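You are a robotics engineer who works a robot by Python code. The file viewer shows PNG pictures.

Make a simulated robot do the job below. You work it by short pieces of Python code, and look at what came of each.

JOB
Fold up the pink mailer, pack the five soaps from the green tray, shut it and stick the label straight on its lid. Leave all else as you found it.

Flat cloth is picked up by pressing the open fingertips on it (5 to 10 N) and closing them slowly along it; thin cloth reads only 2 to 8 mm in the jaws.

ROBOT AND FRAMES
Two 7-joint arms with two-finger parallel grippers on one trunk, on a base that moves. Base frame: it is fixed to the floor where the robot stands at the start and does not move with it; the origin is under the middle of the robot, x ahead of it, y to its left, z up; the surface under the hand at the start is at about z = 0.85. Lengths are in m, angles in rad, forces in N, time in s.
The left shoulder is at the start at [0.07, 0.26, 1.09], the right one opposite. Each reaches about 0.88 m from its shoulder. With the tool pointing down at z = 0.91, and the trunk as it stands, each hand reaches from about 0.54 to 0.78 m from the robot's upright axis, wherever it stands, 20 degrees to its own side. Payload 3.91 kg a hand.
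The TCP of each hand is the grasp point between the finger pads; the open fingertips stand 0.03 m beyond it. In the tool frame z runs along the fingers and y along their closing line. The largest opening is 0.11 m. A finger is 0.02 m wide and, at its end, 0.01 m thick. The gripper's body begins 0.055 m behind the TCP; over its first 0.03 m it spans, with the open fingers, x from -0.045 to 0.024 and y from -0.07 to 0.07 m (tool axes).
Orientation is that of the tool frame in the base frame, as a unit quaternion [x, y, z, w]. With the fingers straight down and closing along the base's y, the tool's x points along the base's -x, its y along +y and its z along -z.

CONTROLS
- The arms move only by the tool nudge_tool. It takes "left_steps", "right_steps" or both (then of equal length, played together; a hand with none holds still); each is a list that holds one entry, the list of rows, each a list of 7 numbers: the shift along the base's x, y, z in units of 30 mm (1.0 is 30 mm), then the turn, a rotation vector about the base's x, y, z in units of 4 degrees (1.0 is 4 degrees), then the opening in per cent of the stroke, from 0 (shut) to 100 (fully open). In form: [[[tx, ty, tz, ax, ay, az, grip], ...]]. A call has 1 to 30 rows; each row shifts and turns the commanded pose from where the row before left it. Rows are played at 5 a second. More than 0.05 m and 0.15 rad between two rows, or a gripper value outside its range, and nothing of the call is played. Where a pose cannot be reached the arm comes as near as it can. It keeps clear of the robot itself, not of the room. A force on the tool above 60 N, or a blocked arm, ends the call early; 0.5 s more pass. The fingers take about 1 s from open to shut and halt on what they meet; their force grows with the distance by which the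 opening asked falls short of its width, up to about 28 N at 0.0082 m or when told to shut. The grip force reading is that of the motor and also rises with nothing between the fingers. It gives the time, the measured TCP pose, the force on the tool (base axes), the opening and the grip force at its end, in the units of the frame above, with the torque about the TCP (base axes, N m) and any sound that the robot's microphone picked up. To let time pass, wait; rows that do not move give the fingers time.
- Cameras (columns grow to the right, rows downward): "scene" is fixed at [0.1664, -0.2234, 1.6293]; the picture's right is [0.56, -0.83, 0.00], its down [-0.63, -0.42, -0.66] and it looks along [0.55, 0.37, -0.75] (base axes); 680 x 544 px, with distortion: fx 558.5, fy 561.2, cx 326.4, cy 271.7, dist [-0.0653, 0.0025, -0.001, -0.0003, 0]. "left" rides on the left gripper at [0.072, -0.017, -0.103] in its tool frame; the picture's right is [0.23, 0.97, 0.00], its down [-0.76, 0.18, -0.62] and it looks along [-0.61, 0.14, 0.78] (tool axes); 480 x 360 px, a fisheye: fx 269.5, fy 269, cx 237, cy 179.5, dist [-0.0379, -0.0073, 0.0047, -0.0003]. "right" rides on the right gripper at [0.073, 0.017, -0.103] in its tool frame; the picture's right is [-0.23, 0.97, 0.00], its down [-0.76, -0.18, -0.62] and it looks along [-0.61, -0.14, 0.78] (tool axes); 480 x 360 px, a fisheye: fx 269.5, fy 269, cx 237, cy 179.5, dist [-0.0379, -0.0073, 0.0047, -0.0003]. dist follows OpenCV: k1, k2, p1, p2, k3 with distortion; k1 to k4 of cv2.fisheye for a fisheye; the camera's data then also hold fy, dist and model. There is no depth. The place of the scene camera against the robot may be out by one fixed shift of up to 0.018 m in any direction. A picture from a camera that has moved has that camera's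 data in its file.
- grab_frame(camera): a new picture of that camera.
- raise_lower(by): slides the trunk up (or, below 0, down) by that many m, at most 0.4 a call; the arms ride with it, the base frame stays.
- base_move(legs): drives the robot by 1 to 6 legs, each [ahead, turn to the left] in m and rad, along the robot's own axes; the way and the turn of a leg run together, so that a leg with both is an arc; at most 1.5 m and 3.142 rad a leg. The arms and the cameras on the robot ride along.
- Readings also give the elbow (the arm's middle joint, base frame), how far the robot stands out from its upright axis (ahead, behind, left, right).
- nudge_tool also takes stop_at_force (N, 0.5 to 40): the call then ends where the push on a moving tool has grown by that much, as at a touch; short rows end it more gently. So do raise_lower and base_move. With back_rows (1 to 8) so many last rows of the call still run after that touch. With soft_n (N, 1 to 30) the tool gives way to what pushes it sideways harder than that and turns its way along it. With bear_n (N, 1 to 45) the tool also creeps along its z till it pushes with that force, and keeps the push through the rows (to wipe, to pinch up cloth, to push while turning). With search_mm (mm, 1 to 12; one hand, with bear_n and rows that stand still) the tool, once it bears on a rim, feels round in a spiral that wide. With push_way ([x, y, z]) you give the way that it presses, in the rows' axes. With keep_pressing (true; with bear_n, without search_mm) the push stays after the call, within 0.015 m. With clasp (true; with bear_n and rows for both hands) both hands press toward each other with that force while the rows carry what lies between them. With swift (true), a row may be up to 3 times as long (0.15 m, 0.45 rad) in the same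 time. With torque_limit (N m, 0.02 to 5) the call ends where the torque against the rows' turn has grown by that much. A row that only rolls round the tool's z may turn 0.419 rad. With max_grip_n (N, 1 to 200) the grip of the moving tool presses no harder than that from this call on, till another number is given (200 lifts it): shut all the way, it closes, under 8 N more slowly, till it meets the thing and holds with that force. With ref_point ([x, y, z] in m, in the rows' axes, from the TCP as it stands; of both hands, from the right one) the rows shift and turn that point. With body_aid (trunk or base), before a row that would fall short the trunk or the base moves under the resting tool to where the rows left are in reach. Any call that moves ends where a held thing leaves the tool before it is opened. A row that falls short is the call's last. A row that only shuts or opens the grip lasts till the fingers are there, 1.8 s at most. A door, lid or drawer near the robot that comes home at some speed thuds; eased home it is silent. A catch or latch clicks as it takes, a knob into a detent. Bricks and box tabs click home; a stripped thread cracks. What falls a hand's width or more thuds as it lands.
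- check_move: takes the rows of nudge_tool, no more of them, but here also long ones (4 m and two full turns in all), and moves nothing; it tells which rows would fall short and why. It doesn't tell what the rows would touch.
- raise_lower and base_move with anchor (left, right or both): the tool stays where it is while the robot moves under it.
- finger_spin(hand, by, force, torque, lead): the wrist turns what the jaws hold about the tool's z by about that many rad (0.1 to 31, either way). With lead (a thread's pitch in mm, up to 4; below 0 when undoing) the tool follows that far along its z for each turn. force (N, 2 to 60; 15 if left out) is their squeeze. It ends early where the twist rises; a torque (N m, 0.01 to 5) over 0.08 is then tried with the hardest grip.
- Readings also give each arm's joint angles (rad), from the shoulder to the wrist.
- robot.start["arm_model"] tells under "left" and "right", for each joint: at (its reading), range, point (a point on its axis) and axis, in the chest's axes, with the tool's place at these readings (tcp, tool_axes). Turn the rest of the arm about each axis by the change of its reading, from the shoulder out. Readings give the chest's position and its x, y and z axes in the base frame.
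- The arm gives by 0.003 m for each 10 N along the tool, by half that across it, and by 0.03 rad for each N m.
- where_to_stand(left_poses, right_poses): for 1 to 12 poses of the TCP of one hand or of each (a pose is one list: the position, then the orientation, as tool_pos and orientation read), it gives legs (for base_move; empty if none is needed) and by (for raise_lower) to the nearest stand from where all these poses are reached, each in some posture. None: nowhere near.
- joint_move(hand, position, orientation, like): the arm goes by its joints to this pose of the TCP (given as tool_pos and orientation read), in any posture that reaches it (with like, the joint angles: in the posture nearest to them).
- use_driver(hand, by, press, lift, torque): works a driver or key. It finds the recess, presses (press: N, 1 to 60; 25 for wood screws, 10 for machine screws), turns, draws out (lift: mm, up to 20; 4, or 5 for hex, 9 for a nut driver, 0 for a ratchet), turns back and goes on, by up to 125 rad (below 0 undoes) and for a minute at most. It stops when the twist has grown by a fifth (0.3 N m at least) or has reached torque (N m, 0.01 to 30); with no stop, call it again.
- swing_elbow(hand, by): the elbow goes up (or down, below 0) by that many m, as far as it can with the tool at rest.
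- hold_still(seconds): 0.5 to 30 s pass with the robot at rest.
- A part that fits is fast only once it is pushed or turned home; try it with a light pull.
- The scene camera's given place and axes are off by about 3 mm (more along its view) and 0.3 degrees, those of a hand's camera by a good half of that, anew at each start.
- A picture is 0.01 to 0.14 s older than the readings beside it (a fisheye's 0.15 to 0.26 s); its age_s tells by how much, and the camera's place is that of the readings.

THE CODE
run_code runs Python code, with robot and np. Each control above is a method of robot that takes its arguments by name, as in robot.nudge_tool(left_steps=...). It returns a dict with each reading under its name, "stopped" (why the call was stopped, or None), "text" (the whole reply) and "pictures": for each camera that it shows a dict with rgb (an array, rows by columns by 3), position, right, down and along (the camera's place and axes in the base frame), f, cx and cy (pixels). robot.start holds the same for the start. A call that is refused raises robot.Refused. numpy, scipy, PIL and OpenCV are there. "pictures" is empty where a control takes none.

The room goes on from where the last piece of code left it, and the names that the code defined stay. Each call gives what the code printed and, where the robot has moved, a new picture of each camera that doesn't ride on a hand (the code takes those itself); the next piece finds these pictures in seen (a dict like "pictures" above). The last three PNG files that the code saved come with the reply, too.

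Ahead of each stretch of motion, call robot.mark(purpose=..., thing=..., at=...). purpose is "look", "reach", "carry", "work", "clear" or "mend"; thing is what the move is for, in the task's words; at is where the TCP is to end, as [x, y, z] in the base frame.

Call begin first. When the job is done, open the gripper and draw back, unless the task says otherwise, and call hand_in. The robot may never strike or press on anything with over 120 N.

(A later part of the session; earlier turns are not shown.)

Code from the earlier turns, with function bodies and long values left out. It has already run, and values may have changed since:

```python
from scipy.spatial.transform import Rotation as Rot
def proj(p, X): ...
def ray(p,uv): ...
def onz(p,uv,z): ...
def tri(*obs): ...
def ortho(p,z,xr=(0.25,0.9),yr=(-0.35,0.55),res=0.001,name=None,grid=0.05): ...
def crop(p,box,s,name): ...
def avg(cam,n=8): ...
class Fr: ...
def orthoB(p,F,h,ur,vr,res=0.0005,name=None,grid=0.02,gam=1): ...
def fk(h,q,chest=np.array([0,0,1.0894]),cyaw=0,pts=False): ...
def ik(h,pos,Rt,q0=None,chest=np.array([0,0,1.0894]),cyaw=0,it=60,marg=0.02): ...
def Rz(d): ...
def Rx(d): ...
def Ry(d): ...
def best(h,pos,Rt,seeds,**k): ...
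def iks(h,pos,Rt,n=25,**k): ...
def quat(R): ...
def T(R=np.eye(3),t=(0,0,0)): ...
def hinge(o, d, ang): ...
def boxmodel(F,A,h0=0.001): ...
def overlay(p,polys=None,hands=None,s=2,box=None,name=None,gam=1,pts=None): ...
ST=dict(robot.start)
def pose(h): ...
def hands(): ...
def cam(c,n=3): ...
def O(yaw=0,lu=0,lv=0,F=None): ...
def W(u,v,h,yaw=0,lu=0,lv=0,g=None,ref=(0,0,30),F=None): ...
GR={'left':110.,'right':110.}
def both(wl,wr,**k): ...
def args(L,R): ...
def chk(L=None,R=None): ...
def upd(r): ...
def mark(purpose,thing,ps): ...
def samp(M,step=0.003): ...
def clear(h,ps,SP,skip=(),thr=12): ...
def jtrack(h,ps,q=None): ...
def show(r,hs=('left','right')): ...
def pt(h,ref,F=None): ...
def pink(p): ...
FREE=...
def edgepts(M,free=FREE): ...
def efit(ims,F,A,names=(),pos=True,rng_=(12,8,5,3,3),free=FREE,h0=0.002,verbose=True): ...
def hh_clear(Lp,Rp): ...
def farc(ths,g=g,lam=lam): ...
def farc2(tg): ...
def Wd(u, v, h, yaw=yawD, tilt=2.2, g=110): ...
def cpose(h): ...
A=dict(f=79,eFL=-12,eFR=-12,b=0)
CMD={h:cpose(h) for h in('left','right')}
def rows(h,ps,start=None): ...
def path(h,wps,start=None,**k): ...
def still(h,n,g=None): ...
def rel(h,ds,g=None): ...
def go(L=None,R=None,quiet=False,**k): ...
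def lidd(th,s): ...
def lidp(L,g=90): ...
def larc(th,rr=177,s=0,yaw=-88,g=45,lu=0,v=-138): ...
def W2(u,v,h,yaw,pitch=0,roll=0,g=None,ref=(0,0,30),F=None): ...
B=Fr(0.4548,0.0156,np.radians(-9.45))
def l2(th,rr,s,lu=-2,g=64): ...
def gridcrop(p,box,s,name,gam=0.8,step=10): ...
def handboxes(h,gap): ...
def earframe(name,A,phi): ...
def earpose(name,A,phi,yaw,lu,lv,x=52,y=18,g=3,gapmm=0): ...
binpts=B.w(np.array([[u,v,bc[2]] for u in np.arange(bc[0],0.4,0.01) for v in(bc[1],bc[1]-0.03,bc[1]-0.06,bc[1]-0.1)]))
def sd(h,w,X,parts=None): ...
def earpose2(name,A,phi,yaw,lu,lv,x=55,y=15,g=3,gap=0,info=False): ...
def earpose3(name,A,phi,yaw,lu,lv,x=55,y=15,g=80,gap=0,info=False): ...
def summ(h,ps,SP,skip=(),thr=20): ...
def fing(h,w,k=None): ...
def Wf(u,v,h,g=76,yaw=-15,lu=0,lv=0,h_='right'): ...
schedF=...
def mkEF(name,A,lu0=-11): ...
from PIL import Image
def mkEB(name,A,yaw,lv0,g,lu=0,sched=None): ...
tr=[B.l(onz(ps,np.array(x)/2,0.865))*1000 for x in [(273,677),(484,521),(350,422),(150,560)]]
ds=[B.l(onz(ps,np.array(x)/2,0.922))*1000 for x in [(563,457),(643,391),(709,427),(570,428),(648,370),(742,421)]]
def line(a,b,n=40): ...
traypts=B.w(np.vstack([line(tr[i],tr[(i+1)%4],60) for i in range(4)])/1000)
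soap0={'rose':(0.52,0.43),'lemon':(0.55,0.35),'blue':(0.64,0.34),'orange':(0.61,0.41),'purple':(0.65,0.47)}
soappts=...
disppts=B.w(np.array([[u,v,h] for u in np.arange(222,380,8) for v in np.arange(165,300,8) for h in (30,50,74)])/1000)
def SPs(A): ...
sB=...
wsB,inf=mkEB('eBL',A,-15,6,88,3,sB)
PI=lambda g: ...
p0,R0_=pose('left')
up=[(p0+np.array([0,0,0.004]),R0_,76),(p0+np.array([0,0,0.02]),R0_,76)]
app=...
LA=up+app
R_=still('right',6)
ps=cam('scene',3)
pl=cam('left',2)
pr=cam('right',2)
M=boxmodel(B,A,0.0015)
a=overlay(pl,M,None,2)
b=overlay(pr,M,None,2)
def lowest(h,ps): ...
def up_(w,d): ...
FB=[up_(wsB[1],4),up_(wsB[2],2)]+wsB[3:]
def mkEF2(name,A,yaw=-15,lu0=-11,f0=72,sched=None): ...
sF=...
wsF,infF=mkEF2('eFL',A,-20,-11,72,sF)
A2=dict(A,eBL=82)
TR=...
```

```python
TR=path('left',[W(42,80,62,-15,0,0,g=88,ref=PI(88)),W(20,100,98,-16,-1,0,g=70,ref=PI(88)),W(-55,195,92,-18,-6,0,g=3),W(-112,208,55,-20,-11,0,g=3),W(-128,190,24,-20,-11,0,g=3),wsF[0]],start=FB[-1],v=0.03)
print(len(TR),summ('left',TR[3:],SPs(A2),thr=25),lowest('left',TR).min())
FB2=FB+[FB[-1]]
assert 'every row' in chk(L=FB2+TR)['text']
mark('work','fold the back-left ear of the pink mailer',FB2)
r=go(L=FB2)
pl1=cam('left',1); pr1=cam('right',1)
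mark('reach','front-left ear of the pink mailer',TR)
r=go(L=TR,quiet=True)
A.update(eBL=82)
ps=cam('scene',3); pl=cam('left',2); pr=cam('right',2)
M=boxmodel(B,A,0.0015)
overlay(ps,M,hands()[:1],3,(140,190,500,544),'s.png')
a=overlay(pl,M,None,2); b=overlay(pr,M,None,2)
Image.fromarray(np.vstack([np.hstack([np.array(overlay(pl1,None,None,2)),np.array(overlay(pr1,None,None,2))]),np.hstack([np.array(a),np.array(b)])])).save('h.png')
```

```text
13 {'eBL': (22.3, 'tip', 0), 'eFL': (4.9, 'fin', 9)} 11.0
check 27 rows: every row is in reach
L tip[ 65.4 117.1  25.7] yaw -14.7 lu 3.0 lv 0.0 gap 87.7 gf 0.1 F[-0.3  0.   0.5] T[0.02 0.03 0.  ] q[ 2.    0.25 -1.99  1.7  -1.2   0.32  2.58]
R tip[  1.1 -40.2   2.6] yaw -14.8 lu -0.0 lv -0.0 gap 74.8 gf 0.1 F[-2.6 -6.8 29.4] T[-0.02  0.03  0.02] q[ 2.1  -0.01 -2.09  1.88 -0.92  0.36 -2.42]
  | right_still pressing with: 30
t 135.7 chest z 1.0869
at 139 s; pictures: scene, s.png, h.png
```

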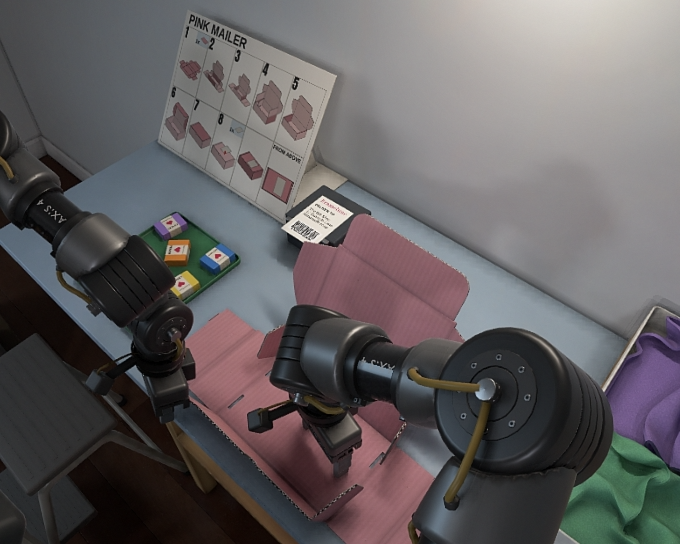

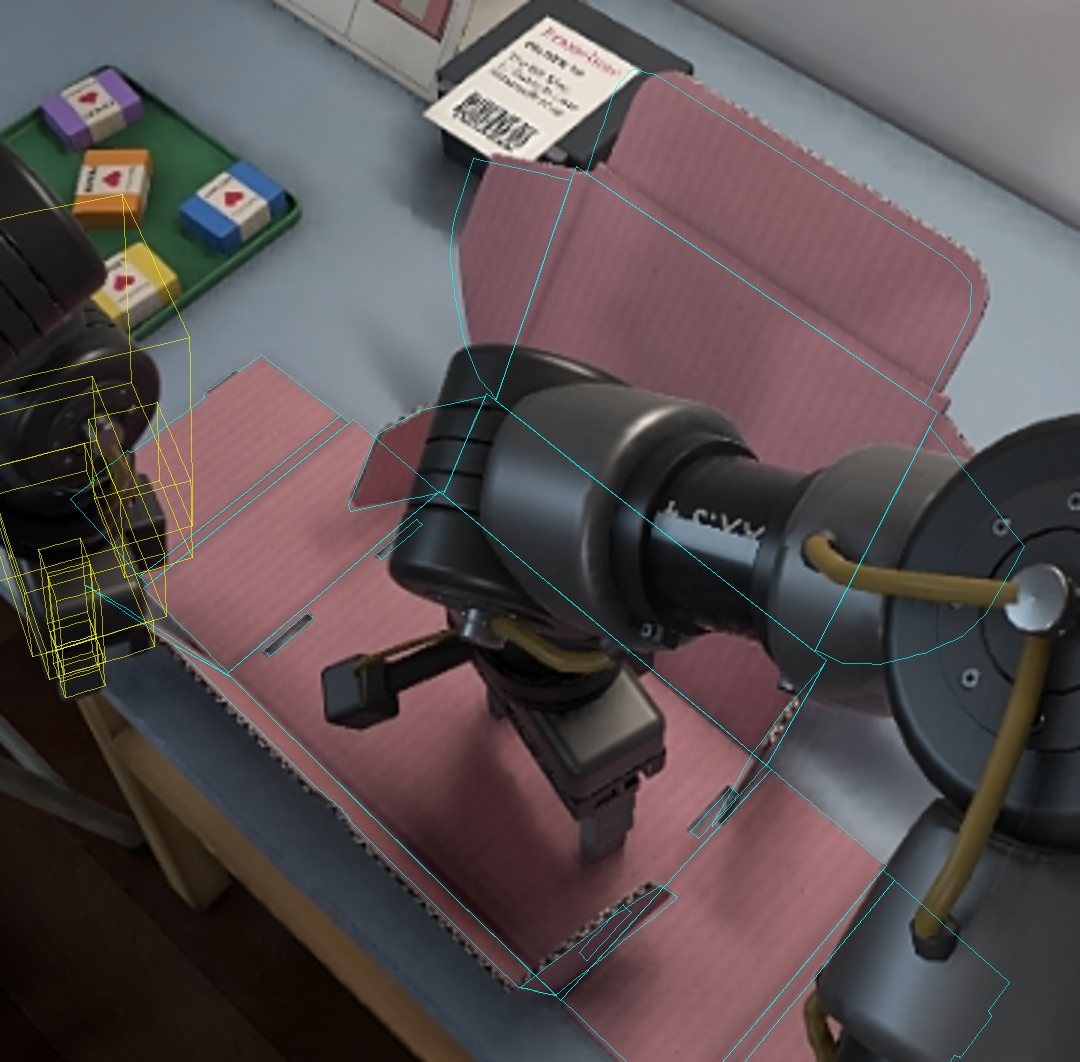

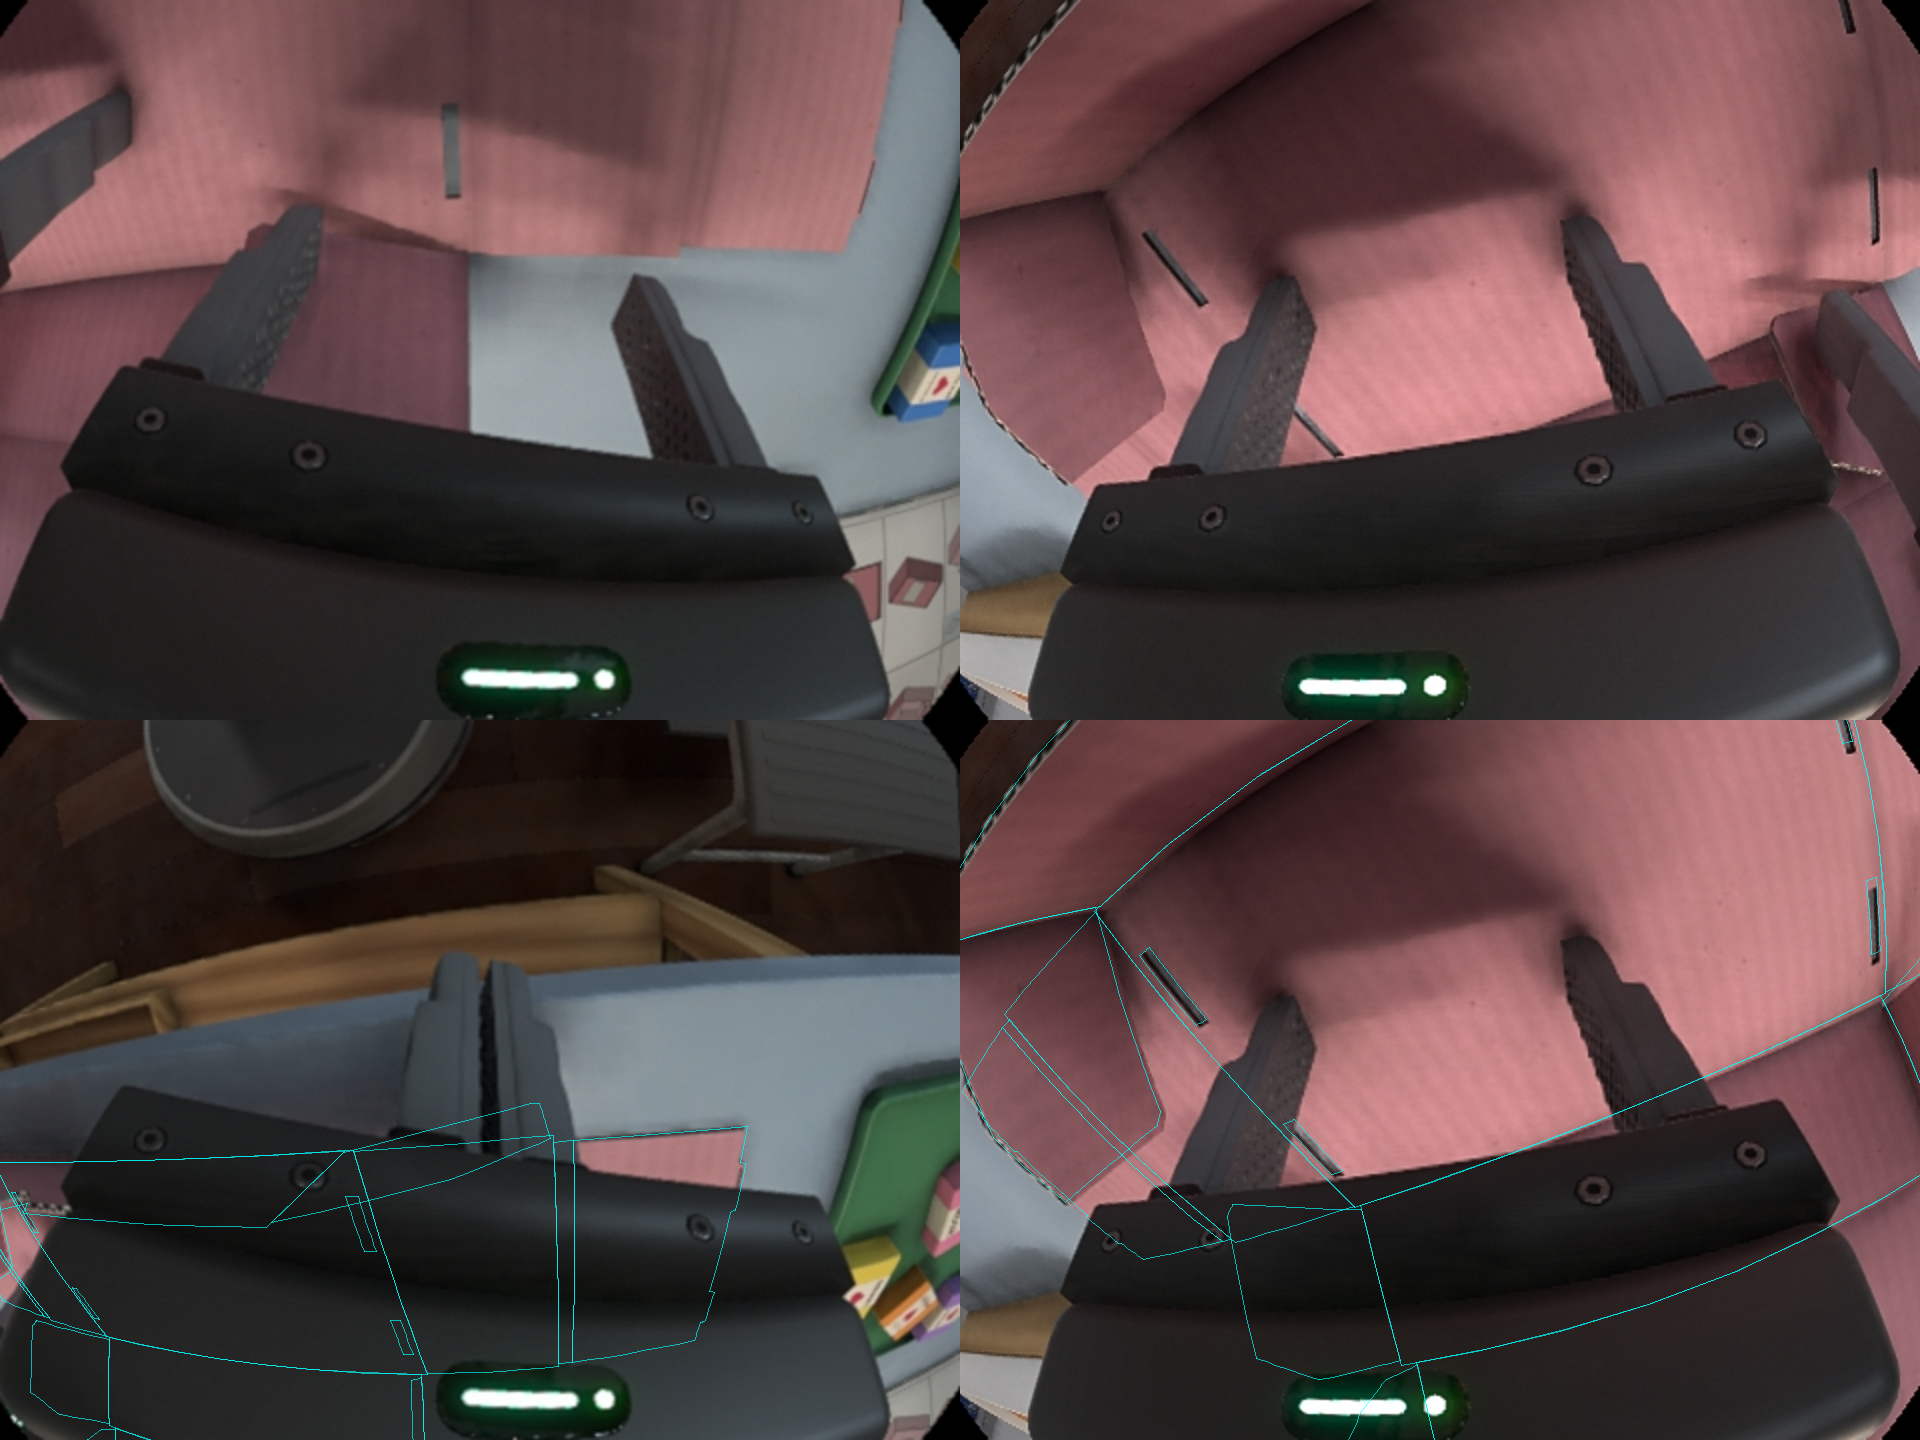

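```python
show(r)
F2,a2=efit([ps],B,A,names=('b','lid'),pos=False,free={k:FREE[k] for k in('tuck','dL')})
def mkEF2(name,A,yaw=-15,lu0=-11,f0=72,sched=None,lv1=20):
    out=[];inf=[]
    for phi,x,y,gp in (sched or schedF):
        lu=lu0*np.clip((70-phi)/60,0,1); lv=lv1*np.clip((phi-20)/110,0,1)
        f=f0+4*np.cos(np.radians(phi))
        w,c=earpose3(name,dict(A,f=f),phi,yaw,lu,lv,x-5+3*(phi>60),y+4*(phi<40),g=3,gap=gp,info=True)
        out.append(w); inf.append((phi,f,c))
    return out,inf
wsF,infF=mkEF2('eFL',A,-20,-11,72,sF)
for w,(phi,f,c) in zip(wsF,infF):
    print(phi,c,fing('left',w),lowest('left',[w]),summ('left',[w],SPs(dict(A,eFL=phi,f=f)),skip=('eFL',),thr=15),hh_clear([w],still('right',1)))
chk(L=wsF[1:]); print(jtrack('left',wsF))
```

```text
L tip[-129.   166.4    8.9] yaw -20.0 lu -11.2 lv -0.2 gap 2.0 gf 0.1 F[ 0.9  0.1 -1.3] T[-0.    0.02 -0.05] q[ 2.06  0.49 -2.01  2.33 -1.13  0.38  2.84]
R tip[  1.1 -40.2   2.6] yaw -14.8 lu -0.0 lv -0.0 gap 74.8 gf 0.1 F[-3.  -6.1 29.2] T[0.   0.03 0.06] q[ 2.1  -0.01 -2.1   1.88 -0.92  0.35 -2.42]
  | right_still pressing with: 30
t 138.9 chest z 1.089
fit [ 0.    0.    0.   54.11  7.19] n [51] rms 0.25 -> [0.4548 0.0156 0.85  ] -9.45
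-10 (68, 52) [-132.  160.   14.] [11.] {} (np.float64(84.0), 'body2', 'cam')
-10 (68, 52) [-124.  161.   16.] [13.] {} (np.float64(85.1), 'body2', 'cam')
2 (68, 52) [-109.  168.   19.] [15.8] {} (np.float64(92.5), 'body2', 'cam')
16 (48, 62) [-93. 172.  22.] [19.1] {} (np.float64(98.2), 'body2', 'cam')
32 (52, 60) [-75. 170.  24.] [21.8] {} (np.float64(101.6), 'body2', 'body2')
50 (60, 56) [-55. 162.  24.] [21.2] {} (np.float64(95.5), 'body2', 'body2')
68 (62, 42) [-38. 146.  28.] [25.] {} (np.float64(84.7), 'body2', 'body2')
86 (60, 14) [-31. 127.  31.] [27.1] {} (np.float64(69.3), 'body', 'body2')
104 (62, 14) [-31. 108.  33.] [27.3] {} (np.float64(55.9), 'body', 'body2')
121 (44, 20) [-35.  93.  32.] [25.8] {} (np.float64(48.0), 'body', 'body2')
137 (46, 20) [-41.  82.  31.] [23.7] {} (np.float64(42.7), 'body', 'body2')
150 (48, 20) [-48.  74.  28.] [21.4] {} (np.float64(39.4), 'body', 'wrist')
159 (50, 20) [-53.  69.  26.] [19.3] {} (np.float64(35.8), 'body', 'cam')
163 (50, 20) [-56.  67.  25.] [18.2] {} (np.float64(33.5), 'body', 'cam')
check 13 rows: every row is in reach
(array([ 1.96,  0.52, -1.89,  2.2 , -0.92,  0.22,  2.79]), np.float64(0.0001))
at 139 s; pictures: scene
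```

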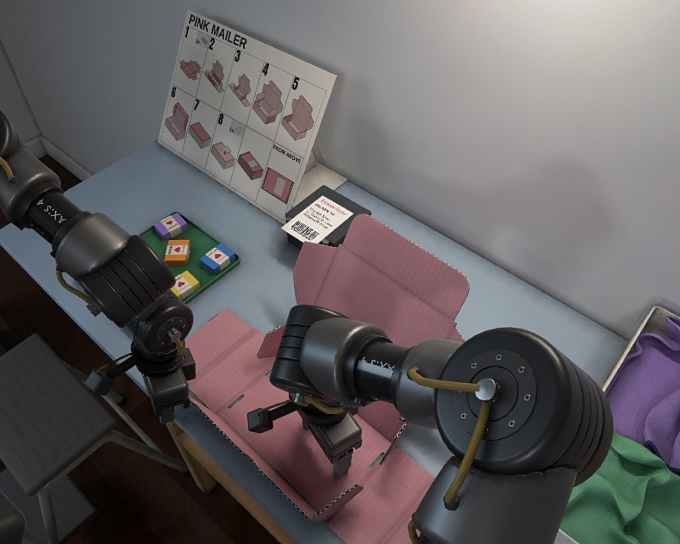

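```python
A.update(b=54)
_go=go
def go(L=None,R=None,quiet=False,gain=0.6,**k):
    r=upd(robot.nudge_tool(**args(L,R),**k))
    for h,ps in(('left',L),('right',R)):
        if not ps: continue
        if ps[-1][2] is not None: GR[h]=ps[-1][2]
        c=cpose(h); e=c[0]-ps[-1][0]
        print(h,'vs plan',(e@B.R*1000).round(1))
        if r.get('stopped') or 'bear_n' in k or 'soft_n' in k or np.linalg.norm(e)>0.008:
            CMD[h]=c
        else:
            a=gain if np.linalg.norm(ST[h+'_wrist_force'])<2 else 0.0
            CMD[h]=(ps[-1][0]+a*e,Rot.from_rotvec(a*Rot.from_matrix(c[1]@ps[-1][1].T).as_rotvec()).as_matrix()@ps[-1][1])
    if not quiet or r.get('stopped'): show(r,[h for h,x in(('left',L),('right',R)) if x] if quiet else('left','right'))
    return r
FF=wsF[1:]
assert 'every row' in chk(L=FF)['text']
mark('work','fold the front-left ear of the pink mailer',FF)
r=go(L=FF)
pr1=cam('right',1); pl1=cam('left',1)
Image.fromarray(np.hstack([np.array(overlay(pl1,None,None,2)),np.array(overlay(pr1,None,None,2))])).save('h.png')
PO=lambda g:(0,g/2,30)
for yaw in(0,-4,-8):
    E0=W(0,264,12,yaw,0,2.8,g=110,ref=PO(110))
    TR=path('left',[W(-42,82,60,-18,0,18,g=3),W(-25,115,100,-14,0,14,g=3),W(-6,185,85,yaw*0.7-2,0,7,g=90),W(0,207,45,yaw,0,3.5,g=110),E0],v=0.03)
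    print(yaw,len(TR),summ('left',TR[2:],SPs(dict(A,eFL=78)),thr=25),jtrack('left',TR))
    chk(L=TR)
```

```text
check 13 rows: every row is in reach
left vs plan [-2.1  2.3 -2.4]
L tip[-56.2  74.9  20.7] yaw -20.0 lu -0.0 lv 20.1 gap 1.8 gf 0.1 F[ 0.8  0.7 -0.2] T[-0.02 -0.02  0.  ] q[ 1.96  0.52 -1.9   2.2  -0.91  0.22  2.78]
R tip[  1.2 -40.    2.6] yaw -14.8 lu -0.0 lv -0.0 gap 74.8 gf 0.0 F[-1.8 -6.8 29.9] T[0.03 0.06 0.06] q[ 2.1  -0.01 -2.1   1.88 -0.92  0.35 -2.42]
  | right_still pressing with: 30
t 142.2 chest z 1.0892
0 11 {'eFL': (14.4, 'fin', 8), 'eBL': (21.3, 'fin', 8), 'iL': (11.2, 'tip', 8), 'sL': (16.0, 'tip', 8)} (array([ 2.05,  0.55, -2.08,  1.97, -1.14,  0.3 ,  2.79]), np.float64(0.0002))
check 11 rows: every row is in reach
-4 11 {'eFL': (13.3, 'fin', 8), 'iL': (11.0, 'tip', 8), 'sL': (15.9, 'tip', 8)} (array([ 2.06,  0.55, -2.08,  1.99, -1.14,  0.3 ,  2.73]), np.float64(0.0002))
check 11 rows: every row is in reach
-8 11 {'eFL': (13.5, 'fin', 8), 'sL': (15.8, 'tip', 8), 'iL': (10.9, 'tip', 8)} (array([ 2.06,  0.56, -2.08,  2.  , -1.14,  0.29,  2.67]), np.float64(0.0002))
check 11 rows: every row is in reach
at 142 s; pictures: scene, h.png
```

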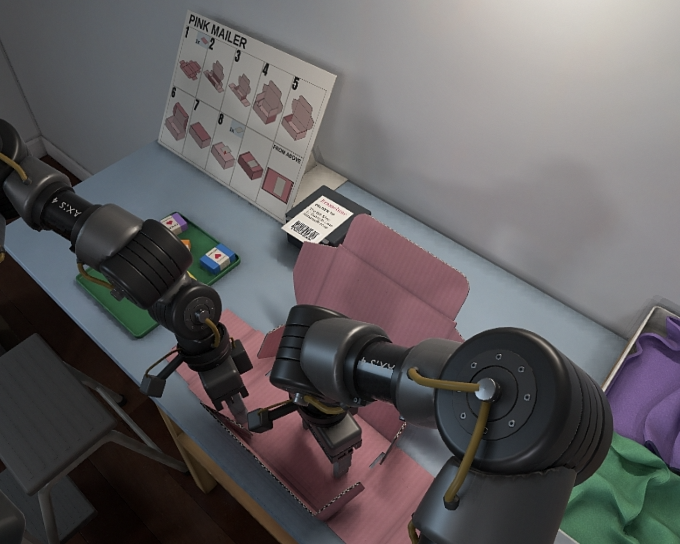

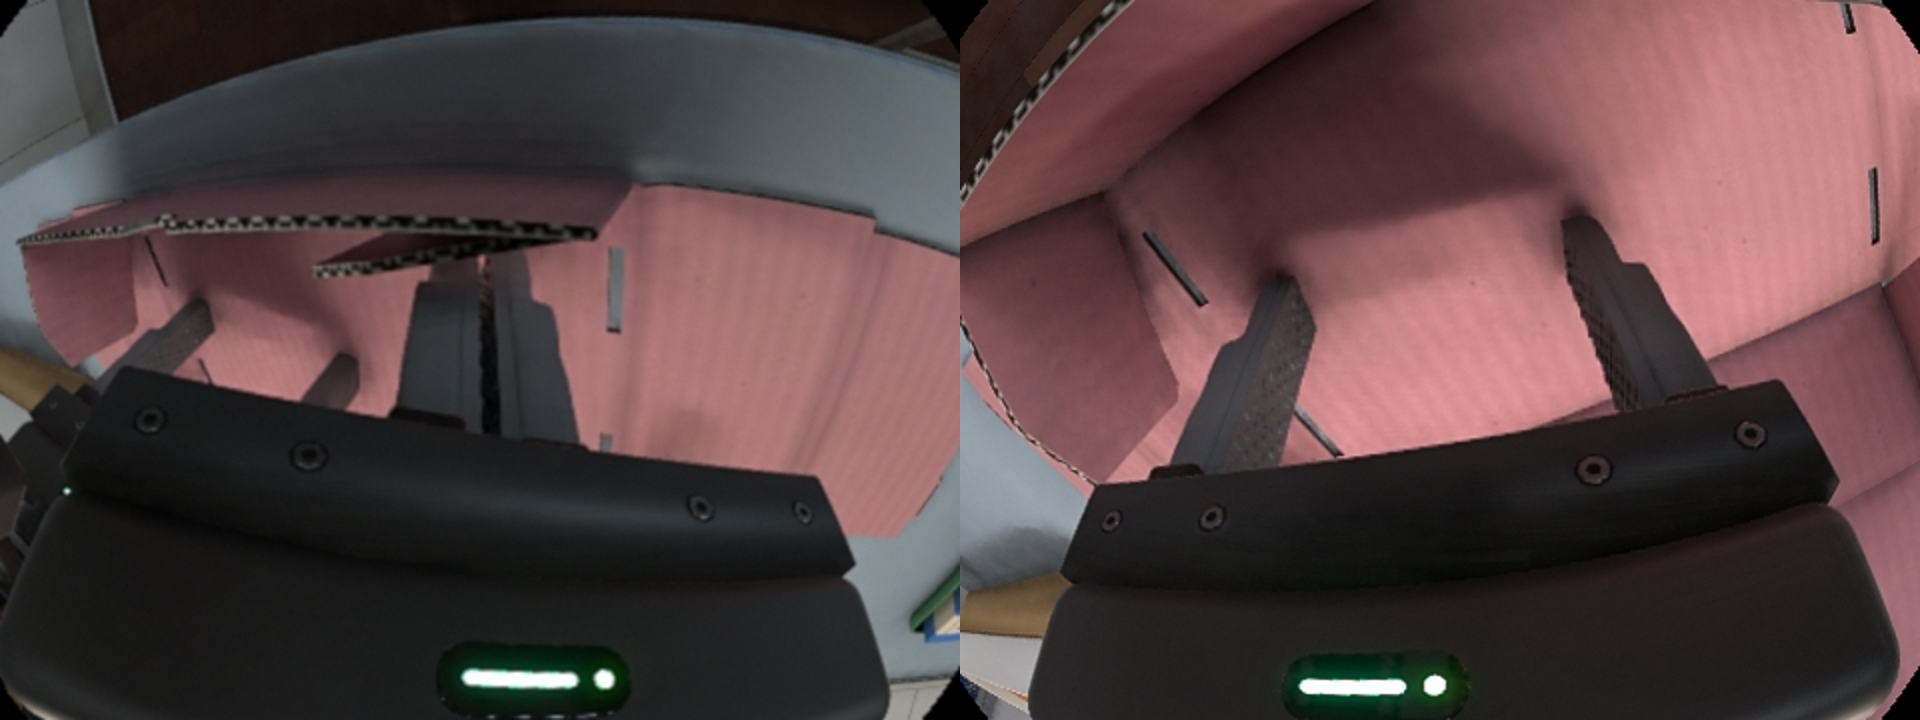

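```python
E0=W(4,264,11,0,0,2.8,g=110,ref=PO(110))
TR=path('left',[W(-42,82,60,-18,0,18,g=3),W(-22,115,102,-14,0,14,g=20),W(-2,190,88,-2,0,7,g=110),W(4,208,45,0,0,3.5,g=110),E0],v=0.03)
TR+= [TR[-1]]
def sarc(th,g=104,s=0,lv=2.8,sv=1,rr=143.8,u=4,yaw=0,gc=None):
    a=np.radians(th); w=W(u,sv*(116.5+rr*np.cos(a)+1.5*np.sin(a)),1.5+rr*np.sin(a)-1.5*np.cos(a)-s,yaw,0,sv*lv,g=g,ref=(0,sv*g/2,30))
    return (w[0],w[1],g if gc is None else gc)
LF=[sarc(t) for t in(0,5,10,20,30,42)]+[sarc(t,60,12,lv) for t,lv in((60,6),(75,10),(85,14),(95,16))]
for w,t in zip(LF,(0,5,10,20,30,42,60,75,85,95)):
    print(t,summ('left',[w],SPs(dict(A,eFL=78,sL=t)),skip=('iL',),thr=20),hh_clear([w],still('right',1)),jtrack('left',TR+[w])[0])
assert 'every row' in chk(L=TR)['text']
mark('reach','left side wall of the pink mailer',TR)
r=go(L=TR)
A.update(eFL=78)
ps=cam('scene',3); pl=cam('left',3); pr=cam('right',2)
M=boxmodel(B,A,0.0015)
overlay(ps,M,None,3,(140,190,500,544),'s.png')
overlay(pl,M,hands()[:1],3,None,'h.png')
```

```text
0 {'eFL': (16.3, 'fin', 0), 'sL': (3.6, 'tip', 0)} (np.float64(122.5), 'body', 'body2') [ 2.03  0.54 -2.09  1.95 -1.13  0.28  2.79]
5 {'eFL': (18.1, 'fin', 0), 'sL': (12.6, 'tip', 0)} (np.float64(121.9), 'body', 'body2') [ 2.05  0.54 -2.08  1.95 -1.14  0.31  2.79]
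10 {'eFL': (17.6, 'tip', 0)} (np.float64(120.3), 'body', 'body2') [ 2.08  0.53 -2.07  1.95 -1.15  0.33  2.79]
20 {'eFL': (17.5, 'tip', 0), 'eBL': (18.9, 'tip', 0)} (np.float64(113.3), 'fin', 'body2') [ 2.12  0.52 -2.05  1.95 -1.18  0.39  2.8 ]
30 {} (np.float64(102.3), 'fin', 'body2') [ 2.16  0.5  -2.02  1.94 -1.2   0.44  2.82]
42 {} (np.float64(84.9), 'fin', 'body2') [ 2.2   0.46 -1.99  1.92 -1.21  0.49  2.85]
60 {} (np.float64(96.0), 'fin', 'body2') [ 2.21  0.48 -1.96  1.91 -1.2   0.54  2.85]
75 {} (np.float64(64.4), 'tip', 'body2') [ 2.21  0.46 -1.9   1.9  -1.16  0.58  2.91]
85 {} (np.float64(41.4), 'tip', 'body2') [ 2.2   0.46 -1.86  1.9  -1.11  0.59  2.96]
95 {} (np.float64(19.7), 'tip', 'body2') [ 2.15  0.43 -1.79  1.89 -1.12  0.57  3.  ]
check 12 rows: every row is in reach
left vs plan [ 0.9 -0.2 -1.5]
L tip[  4.9 208.9  12.2] yaw 0.2 lu 0.0 lv 2.9 gap 110.0 gf 0.0 F[-1.1 -0.7 -0.7] T[-0.02 -0.02 -0.02] q[ 2.05  0.54 -2.09  1.95 -1.13  0.31  2.78]
R tip[  1.2 -40.    2.6] yaw -14.8 lu -0.0 lv -0.0 gap 74.8 gf 0.1 F[-2.2 -5.3 30. ] T[0.   0.05 0.02] q[ 2.1  -0.01 -2.1   1.88 -0.92  0.36 -2.42]
  | right_still pressing with: 30
t 144.8 chest z 1.0891
at 145 s; pictures: scene, s.png, h.png
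```

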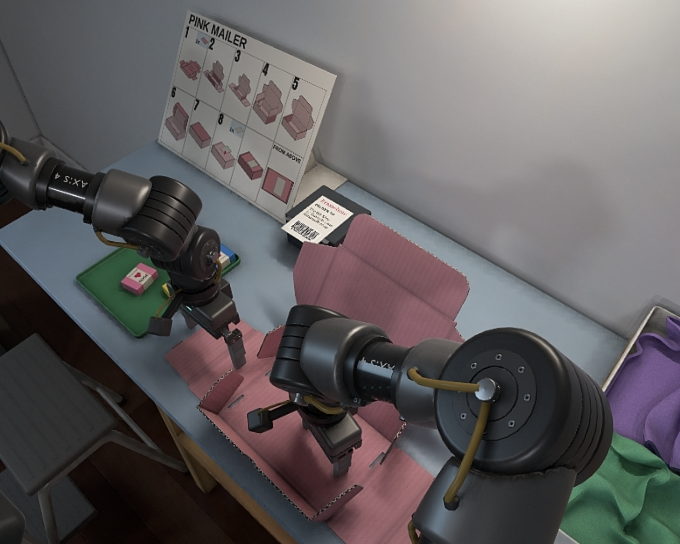

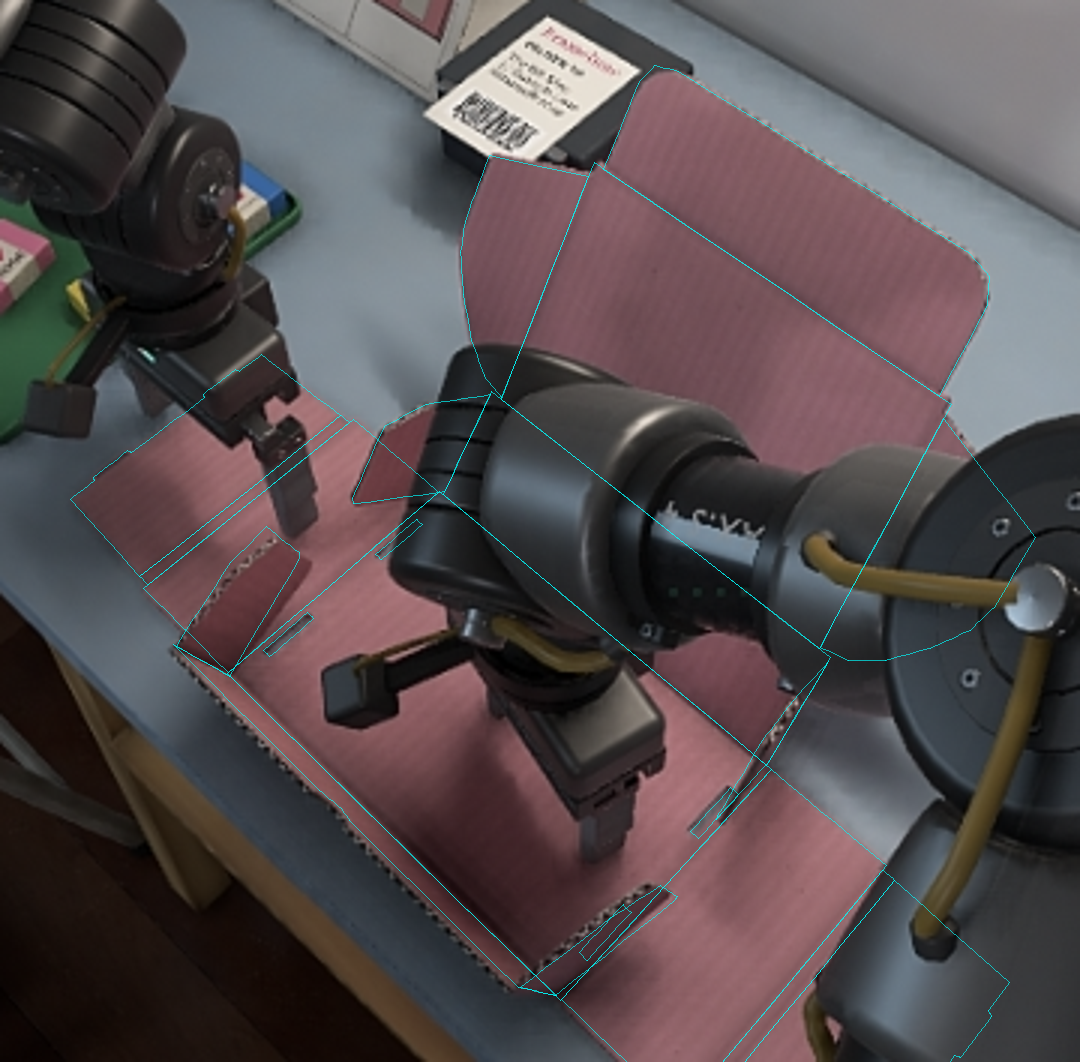

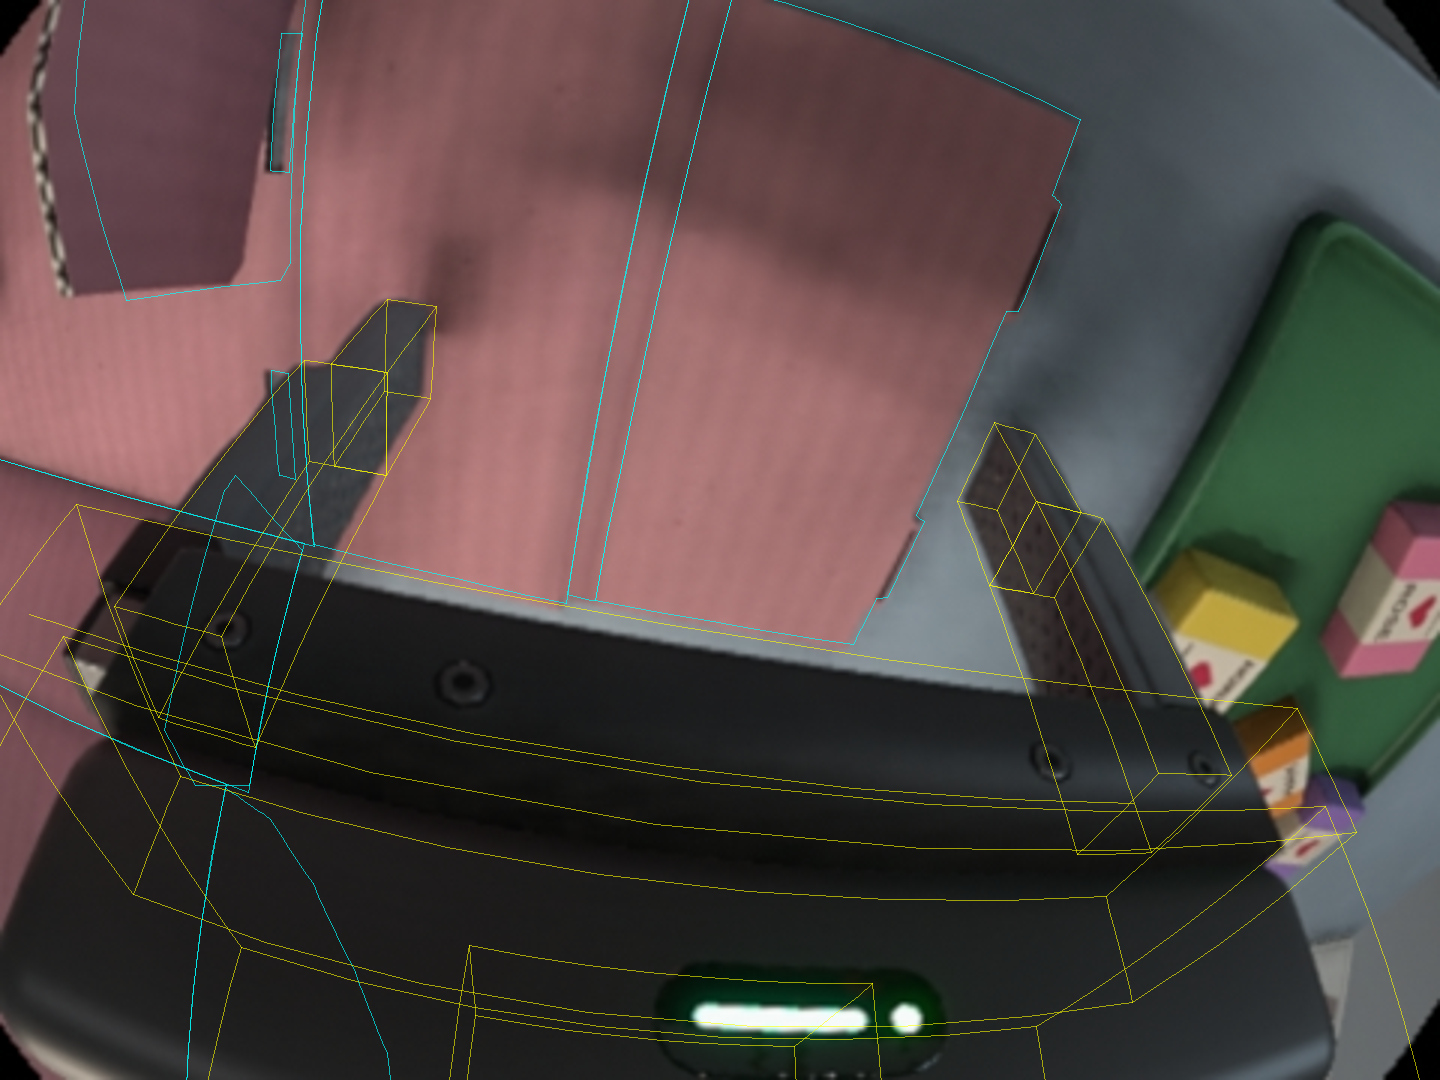

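```python
A.update(eFL=85)
def padw(v,h,gc,g=110,sv=1,u=4,lv=2.8,yaw=0):
    w=W(u,sv*v,h,yaw,0,sv*lv,g=g,ref=(0,sv*g/2,30)); return (w[0],w[1],gc)
L_=[padw(263.3,5,110),padw(263,0,110),padw(263,-2,110),padw(263,-3,60),padw(263,-4,60),padw(263,-5,60)]+[padw(263,-5,60)]*3
assert 'every row' in chk(L=L_)['text']
mark('reach','edge of the left side wall of the pink mailer',L_)
r=go(L=L_,max_grip_n=4.5)
g=ST['left_finger_gap']*1000
print(pt('left',(0,g/2,30)),pt('left',(0,-g/2,30)),np.array(ST['left_mean force'])@B.R)
pl=cam('left',3)
overlay(pl,boxmodel(B,A,0.0015),None,6,(260,80,420,230),'h.png',gam=0.8)
```

```text
check 9 rows: every row is in reach
left vs plan [0.6 2.2 1.7]
L tip[  4.6 211.9   2.3] yaw 0.5 lu -0.1 lv 1.5 gap 101.4 gf 3.7 F[0.2 6.1 9.8] T[ 0.61 -0.01  0.04] q[ 2.03  0.52 -2.09  1.95 -1.14  0.28  2.79]
R tip[  1.3 -40.1   2.6] yaw -14.8 lu 0.1 lv 0.0 gap 74.8 gf 0.0 F[-1.3 -5.8 28.9] T[-0.01  0.07  0.04] q[ 2.1  -0.01 -2.1   1.88 -0.92  0.35 -2.42]
  | left_mean force: [1.28, 5.91, 9.33]
  | right_mean force: [-2.15, -5.83, 29.25]
  | right_still pressing with: 30
t 146.7 chest z 1.0891
[  4.15062731 262.54239242   0.98066714] [  5.04343774 161.18120472   3.64008734] [0.29228519 6.03995607 9.33      ]
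at 148 s; pictures: scene, h.png
```

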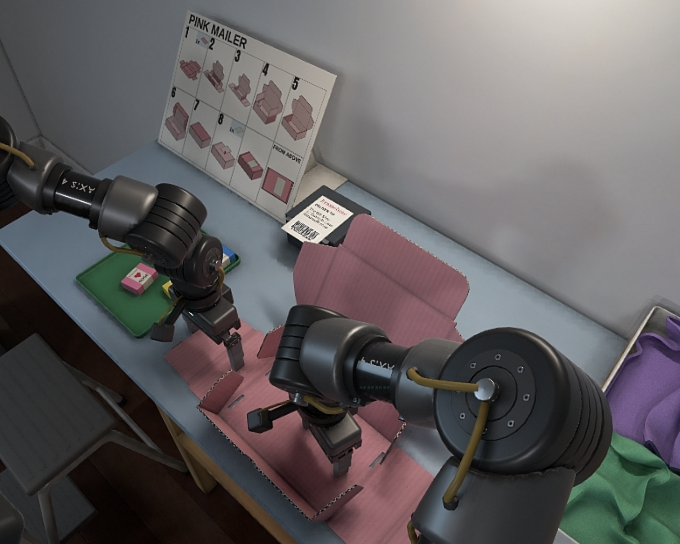

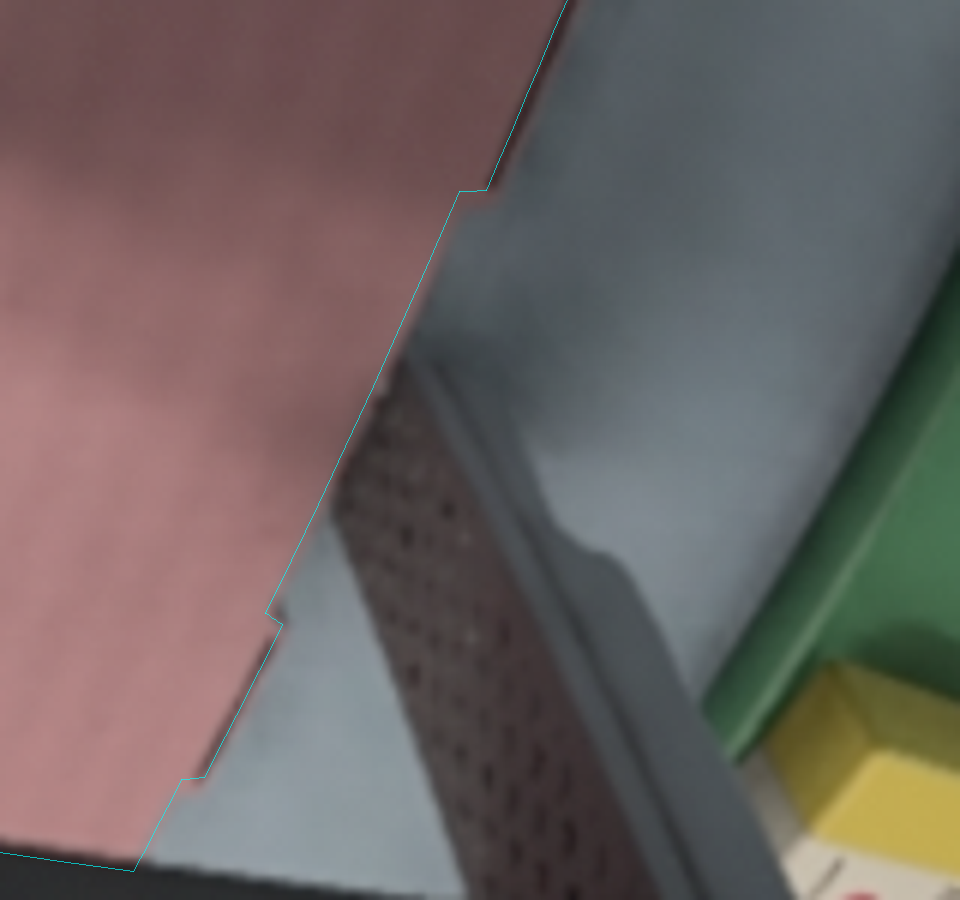

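```python
def liftrow(th,s=0,gc=60,sv=1,v0=261,rr=143.8,lv=2.8,u=4,yaw=0):
    a=np.radians(th); dv=rr*np.cos(a)+1.5*np.sin(a)-rr; dh=1.5+rr*np.sin(a)-1.5*np.cos(a)
    return padw(v0+dv,dh-s,gc,sv=sv,lv=lv,u=u,yaw=yaw)
L_=[padw(262,-3,60),padw(261,-1.5,60),padw(261,-0.7,60)]+[liftrow(t,s) for t,s in((0.6,0),(1.8,0),(3.5,0),(6,0),(9,0),(13,1),(18,3),(24,5),(30,7),(36,9),(41,10))]
assert 'every row' in chk(L=L_)['text']
mark('work','raise the left side wall of the pink mailer',L_)
r=go(L=L_,gain=0)
g=ST['left_finger_gap']*1000
print(pt('left',(0,g/2,30)),pt('left',(0,-g/2,30)))
pl=cam('left',2); ps=cam('scene',2)
overlay(pl,boxmodel(B,dict(A,sL=48),0.0015),None,2,None,'h.png',gam=0.8)
overlay(ps,boxmodel(B,dict(A,sL=48),0.0015),None,3,(140,190,500,544),'s.png')
```

```text
check 14 rows: every row is in reach
left vs plan [-0.5 -0.2 -0.2]
L tip[  3.6 171.7  87.2] yaw 0.0 lu 0.2 lv 2.5 gap 89.5 gf 0.6 F[ 1.1  0.2 -0.9] T[-0.01 -0.01  0.01] q[ 2.17  0.46 -1.99  1.94 -1.21  0.46  2.86]
R tip[  1.3 -39.9   2.6] yaw -14.8 lu -0.0 lv -0.0 gap 75.5 gf 0.0 F[-2.  -6.1 28.5] T[-0.02  0.06  0.04] q[ 2.1  -0.01 -2.1   1.88 -0.92  0.35 -2.42]
  | right_still pressing with: 30
t 153.8 chest z 1.0895
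[  3.62277084 216.42043943  85.26641554] [  3.67339726 127.00657304  89.19170957]
at 155 s; pictures: scene, h.png, s.png
```

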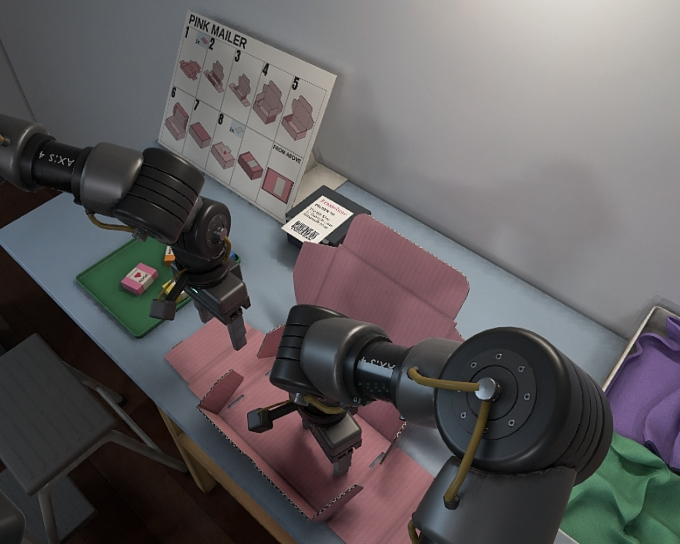

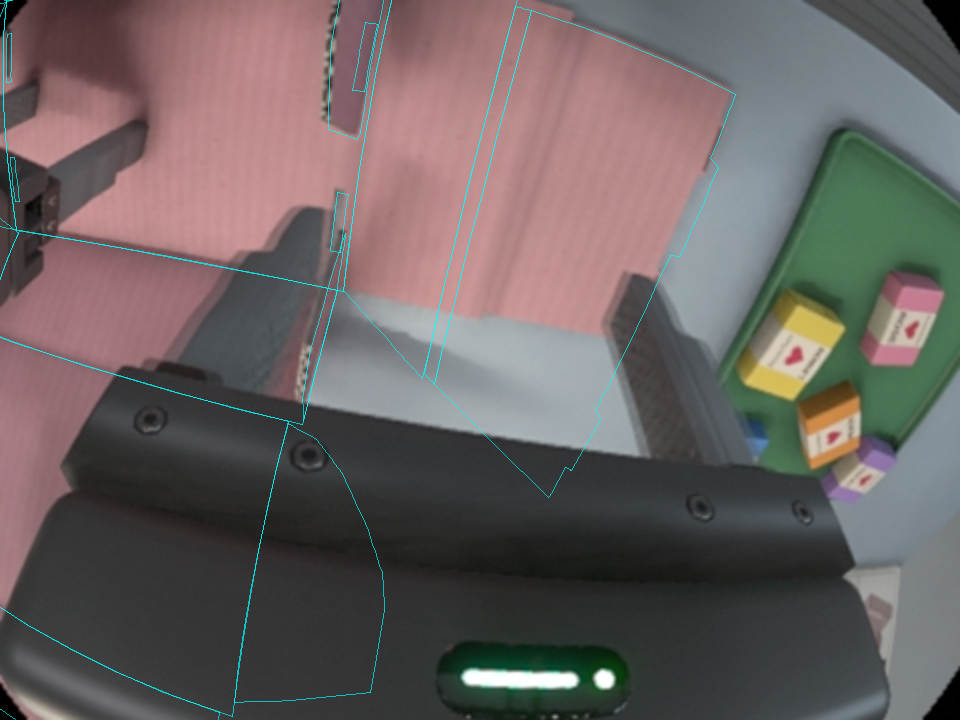

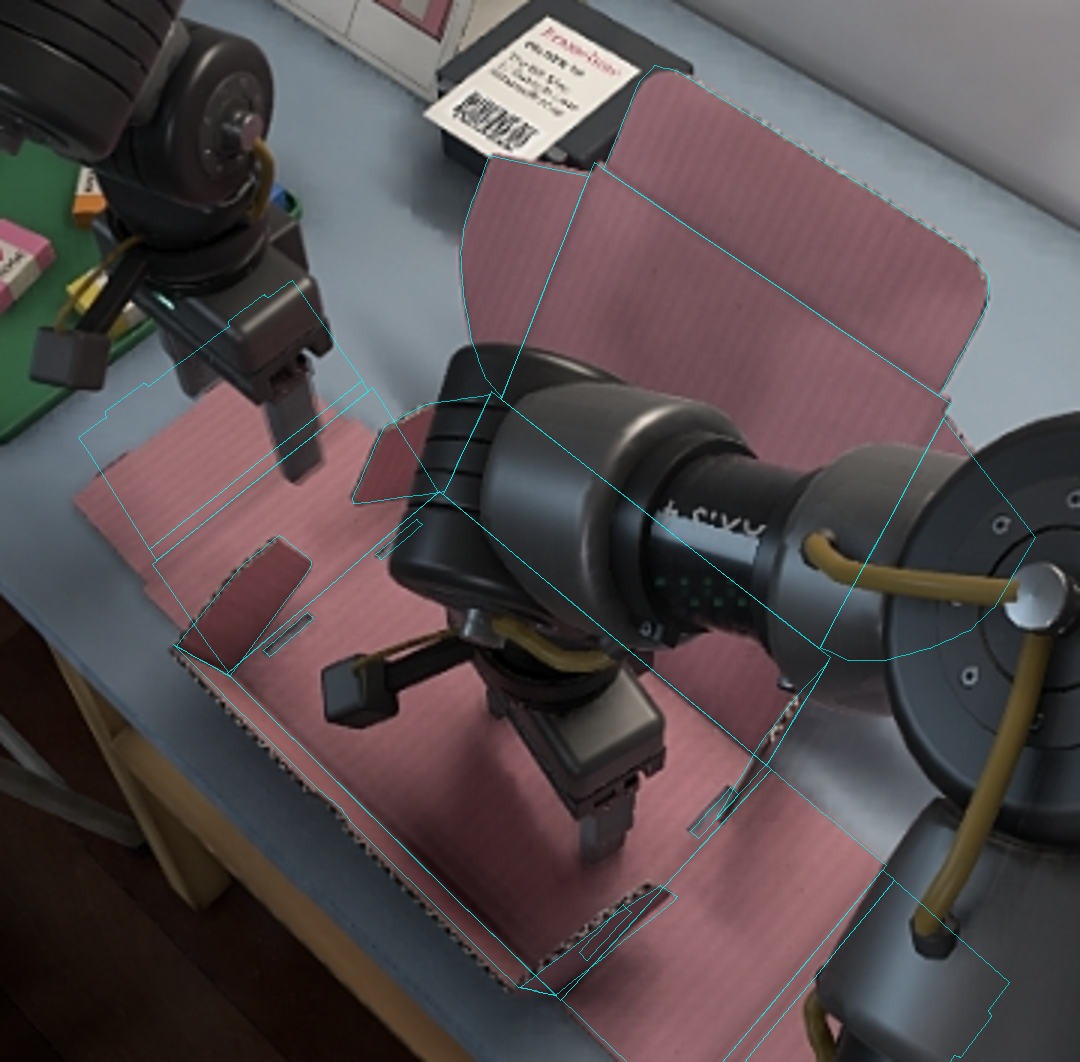

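```python
rr_=robot.grab_frame(camera='left'); print([k for k in rr_.keys()]); print(rr_['text'][:600])
pl=cam('left',3); ps=cam('scene',3)
F2,a2=efit([pl,ps],B,A,names=('sL','aL'),pos=False,free={'iL':FREE['iL']})
F2,a2=efit([pl,ps],B,A,names=(),pos=True,free={'iL':FREE['iL'],'tuck':FREE['tuck'],'dL':FREE['dL']})
overlay(pl,boxmodel(B,A,0.0015),None,5,(200,0,400,200),'h.png',gam=0.8)
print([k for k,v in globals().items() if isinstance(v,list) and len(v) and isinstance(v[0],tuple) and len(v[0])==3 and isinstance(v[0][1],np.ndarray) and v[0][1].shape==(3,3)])
```

```text
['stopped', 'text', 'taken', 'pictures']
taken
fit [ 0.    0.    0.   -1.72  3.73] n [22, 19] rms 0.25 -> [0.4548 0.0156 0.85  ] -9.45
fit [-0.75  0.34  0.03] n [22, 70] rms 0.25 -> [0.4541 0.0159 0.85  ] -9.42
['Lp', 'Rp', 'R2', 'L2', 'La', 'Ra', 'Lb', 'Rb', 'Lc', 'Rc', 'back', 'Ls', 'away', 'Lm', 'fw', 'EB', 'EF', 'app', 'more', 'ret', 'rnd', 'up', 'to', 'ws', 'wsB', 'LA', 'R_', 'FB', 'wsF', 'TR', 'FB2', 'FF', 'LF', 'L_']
at 155 s; pictures: h.png
```

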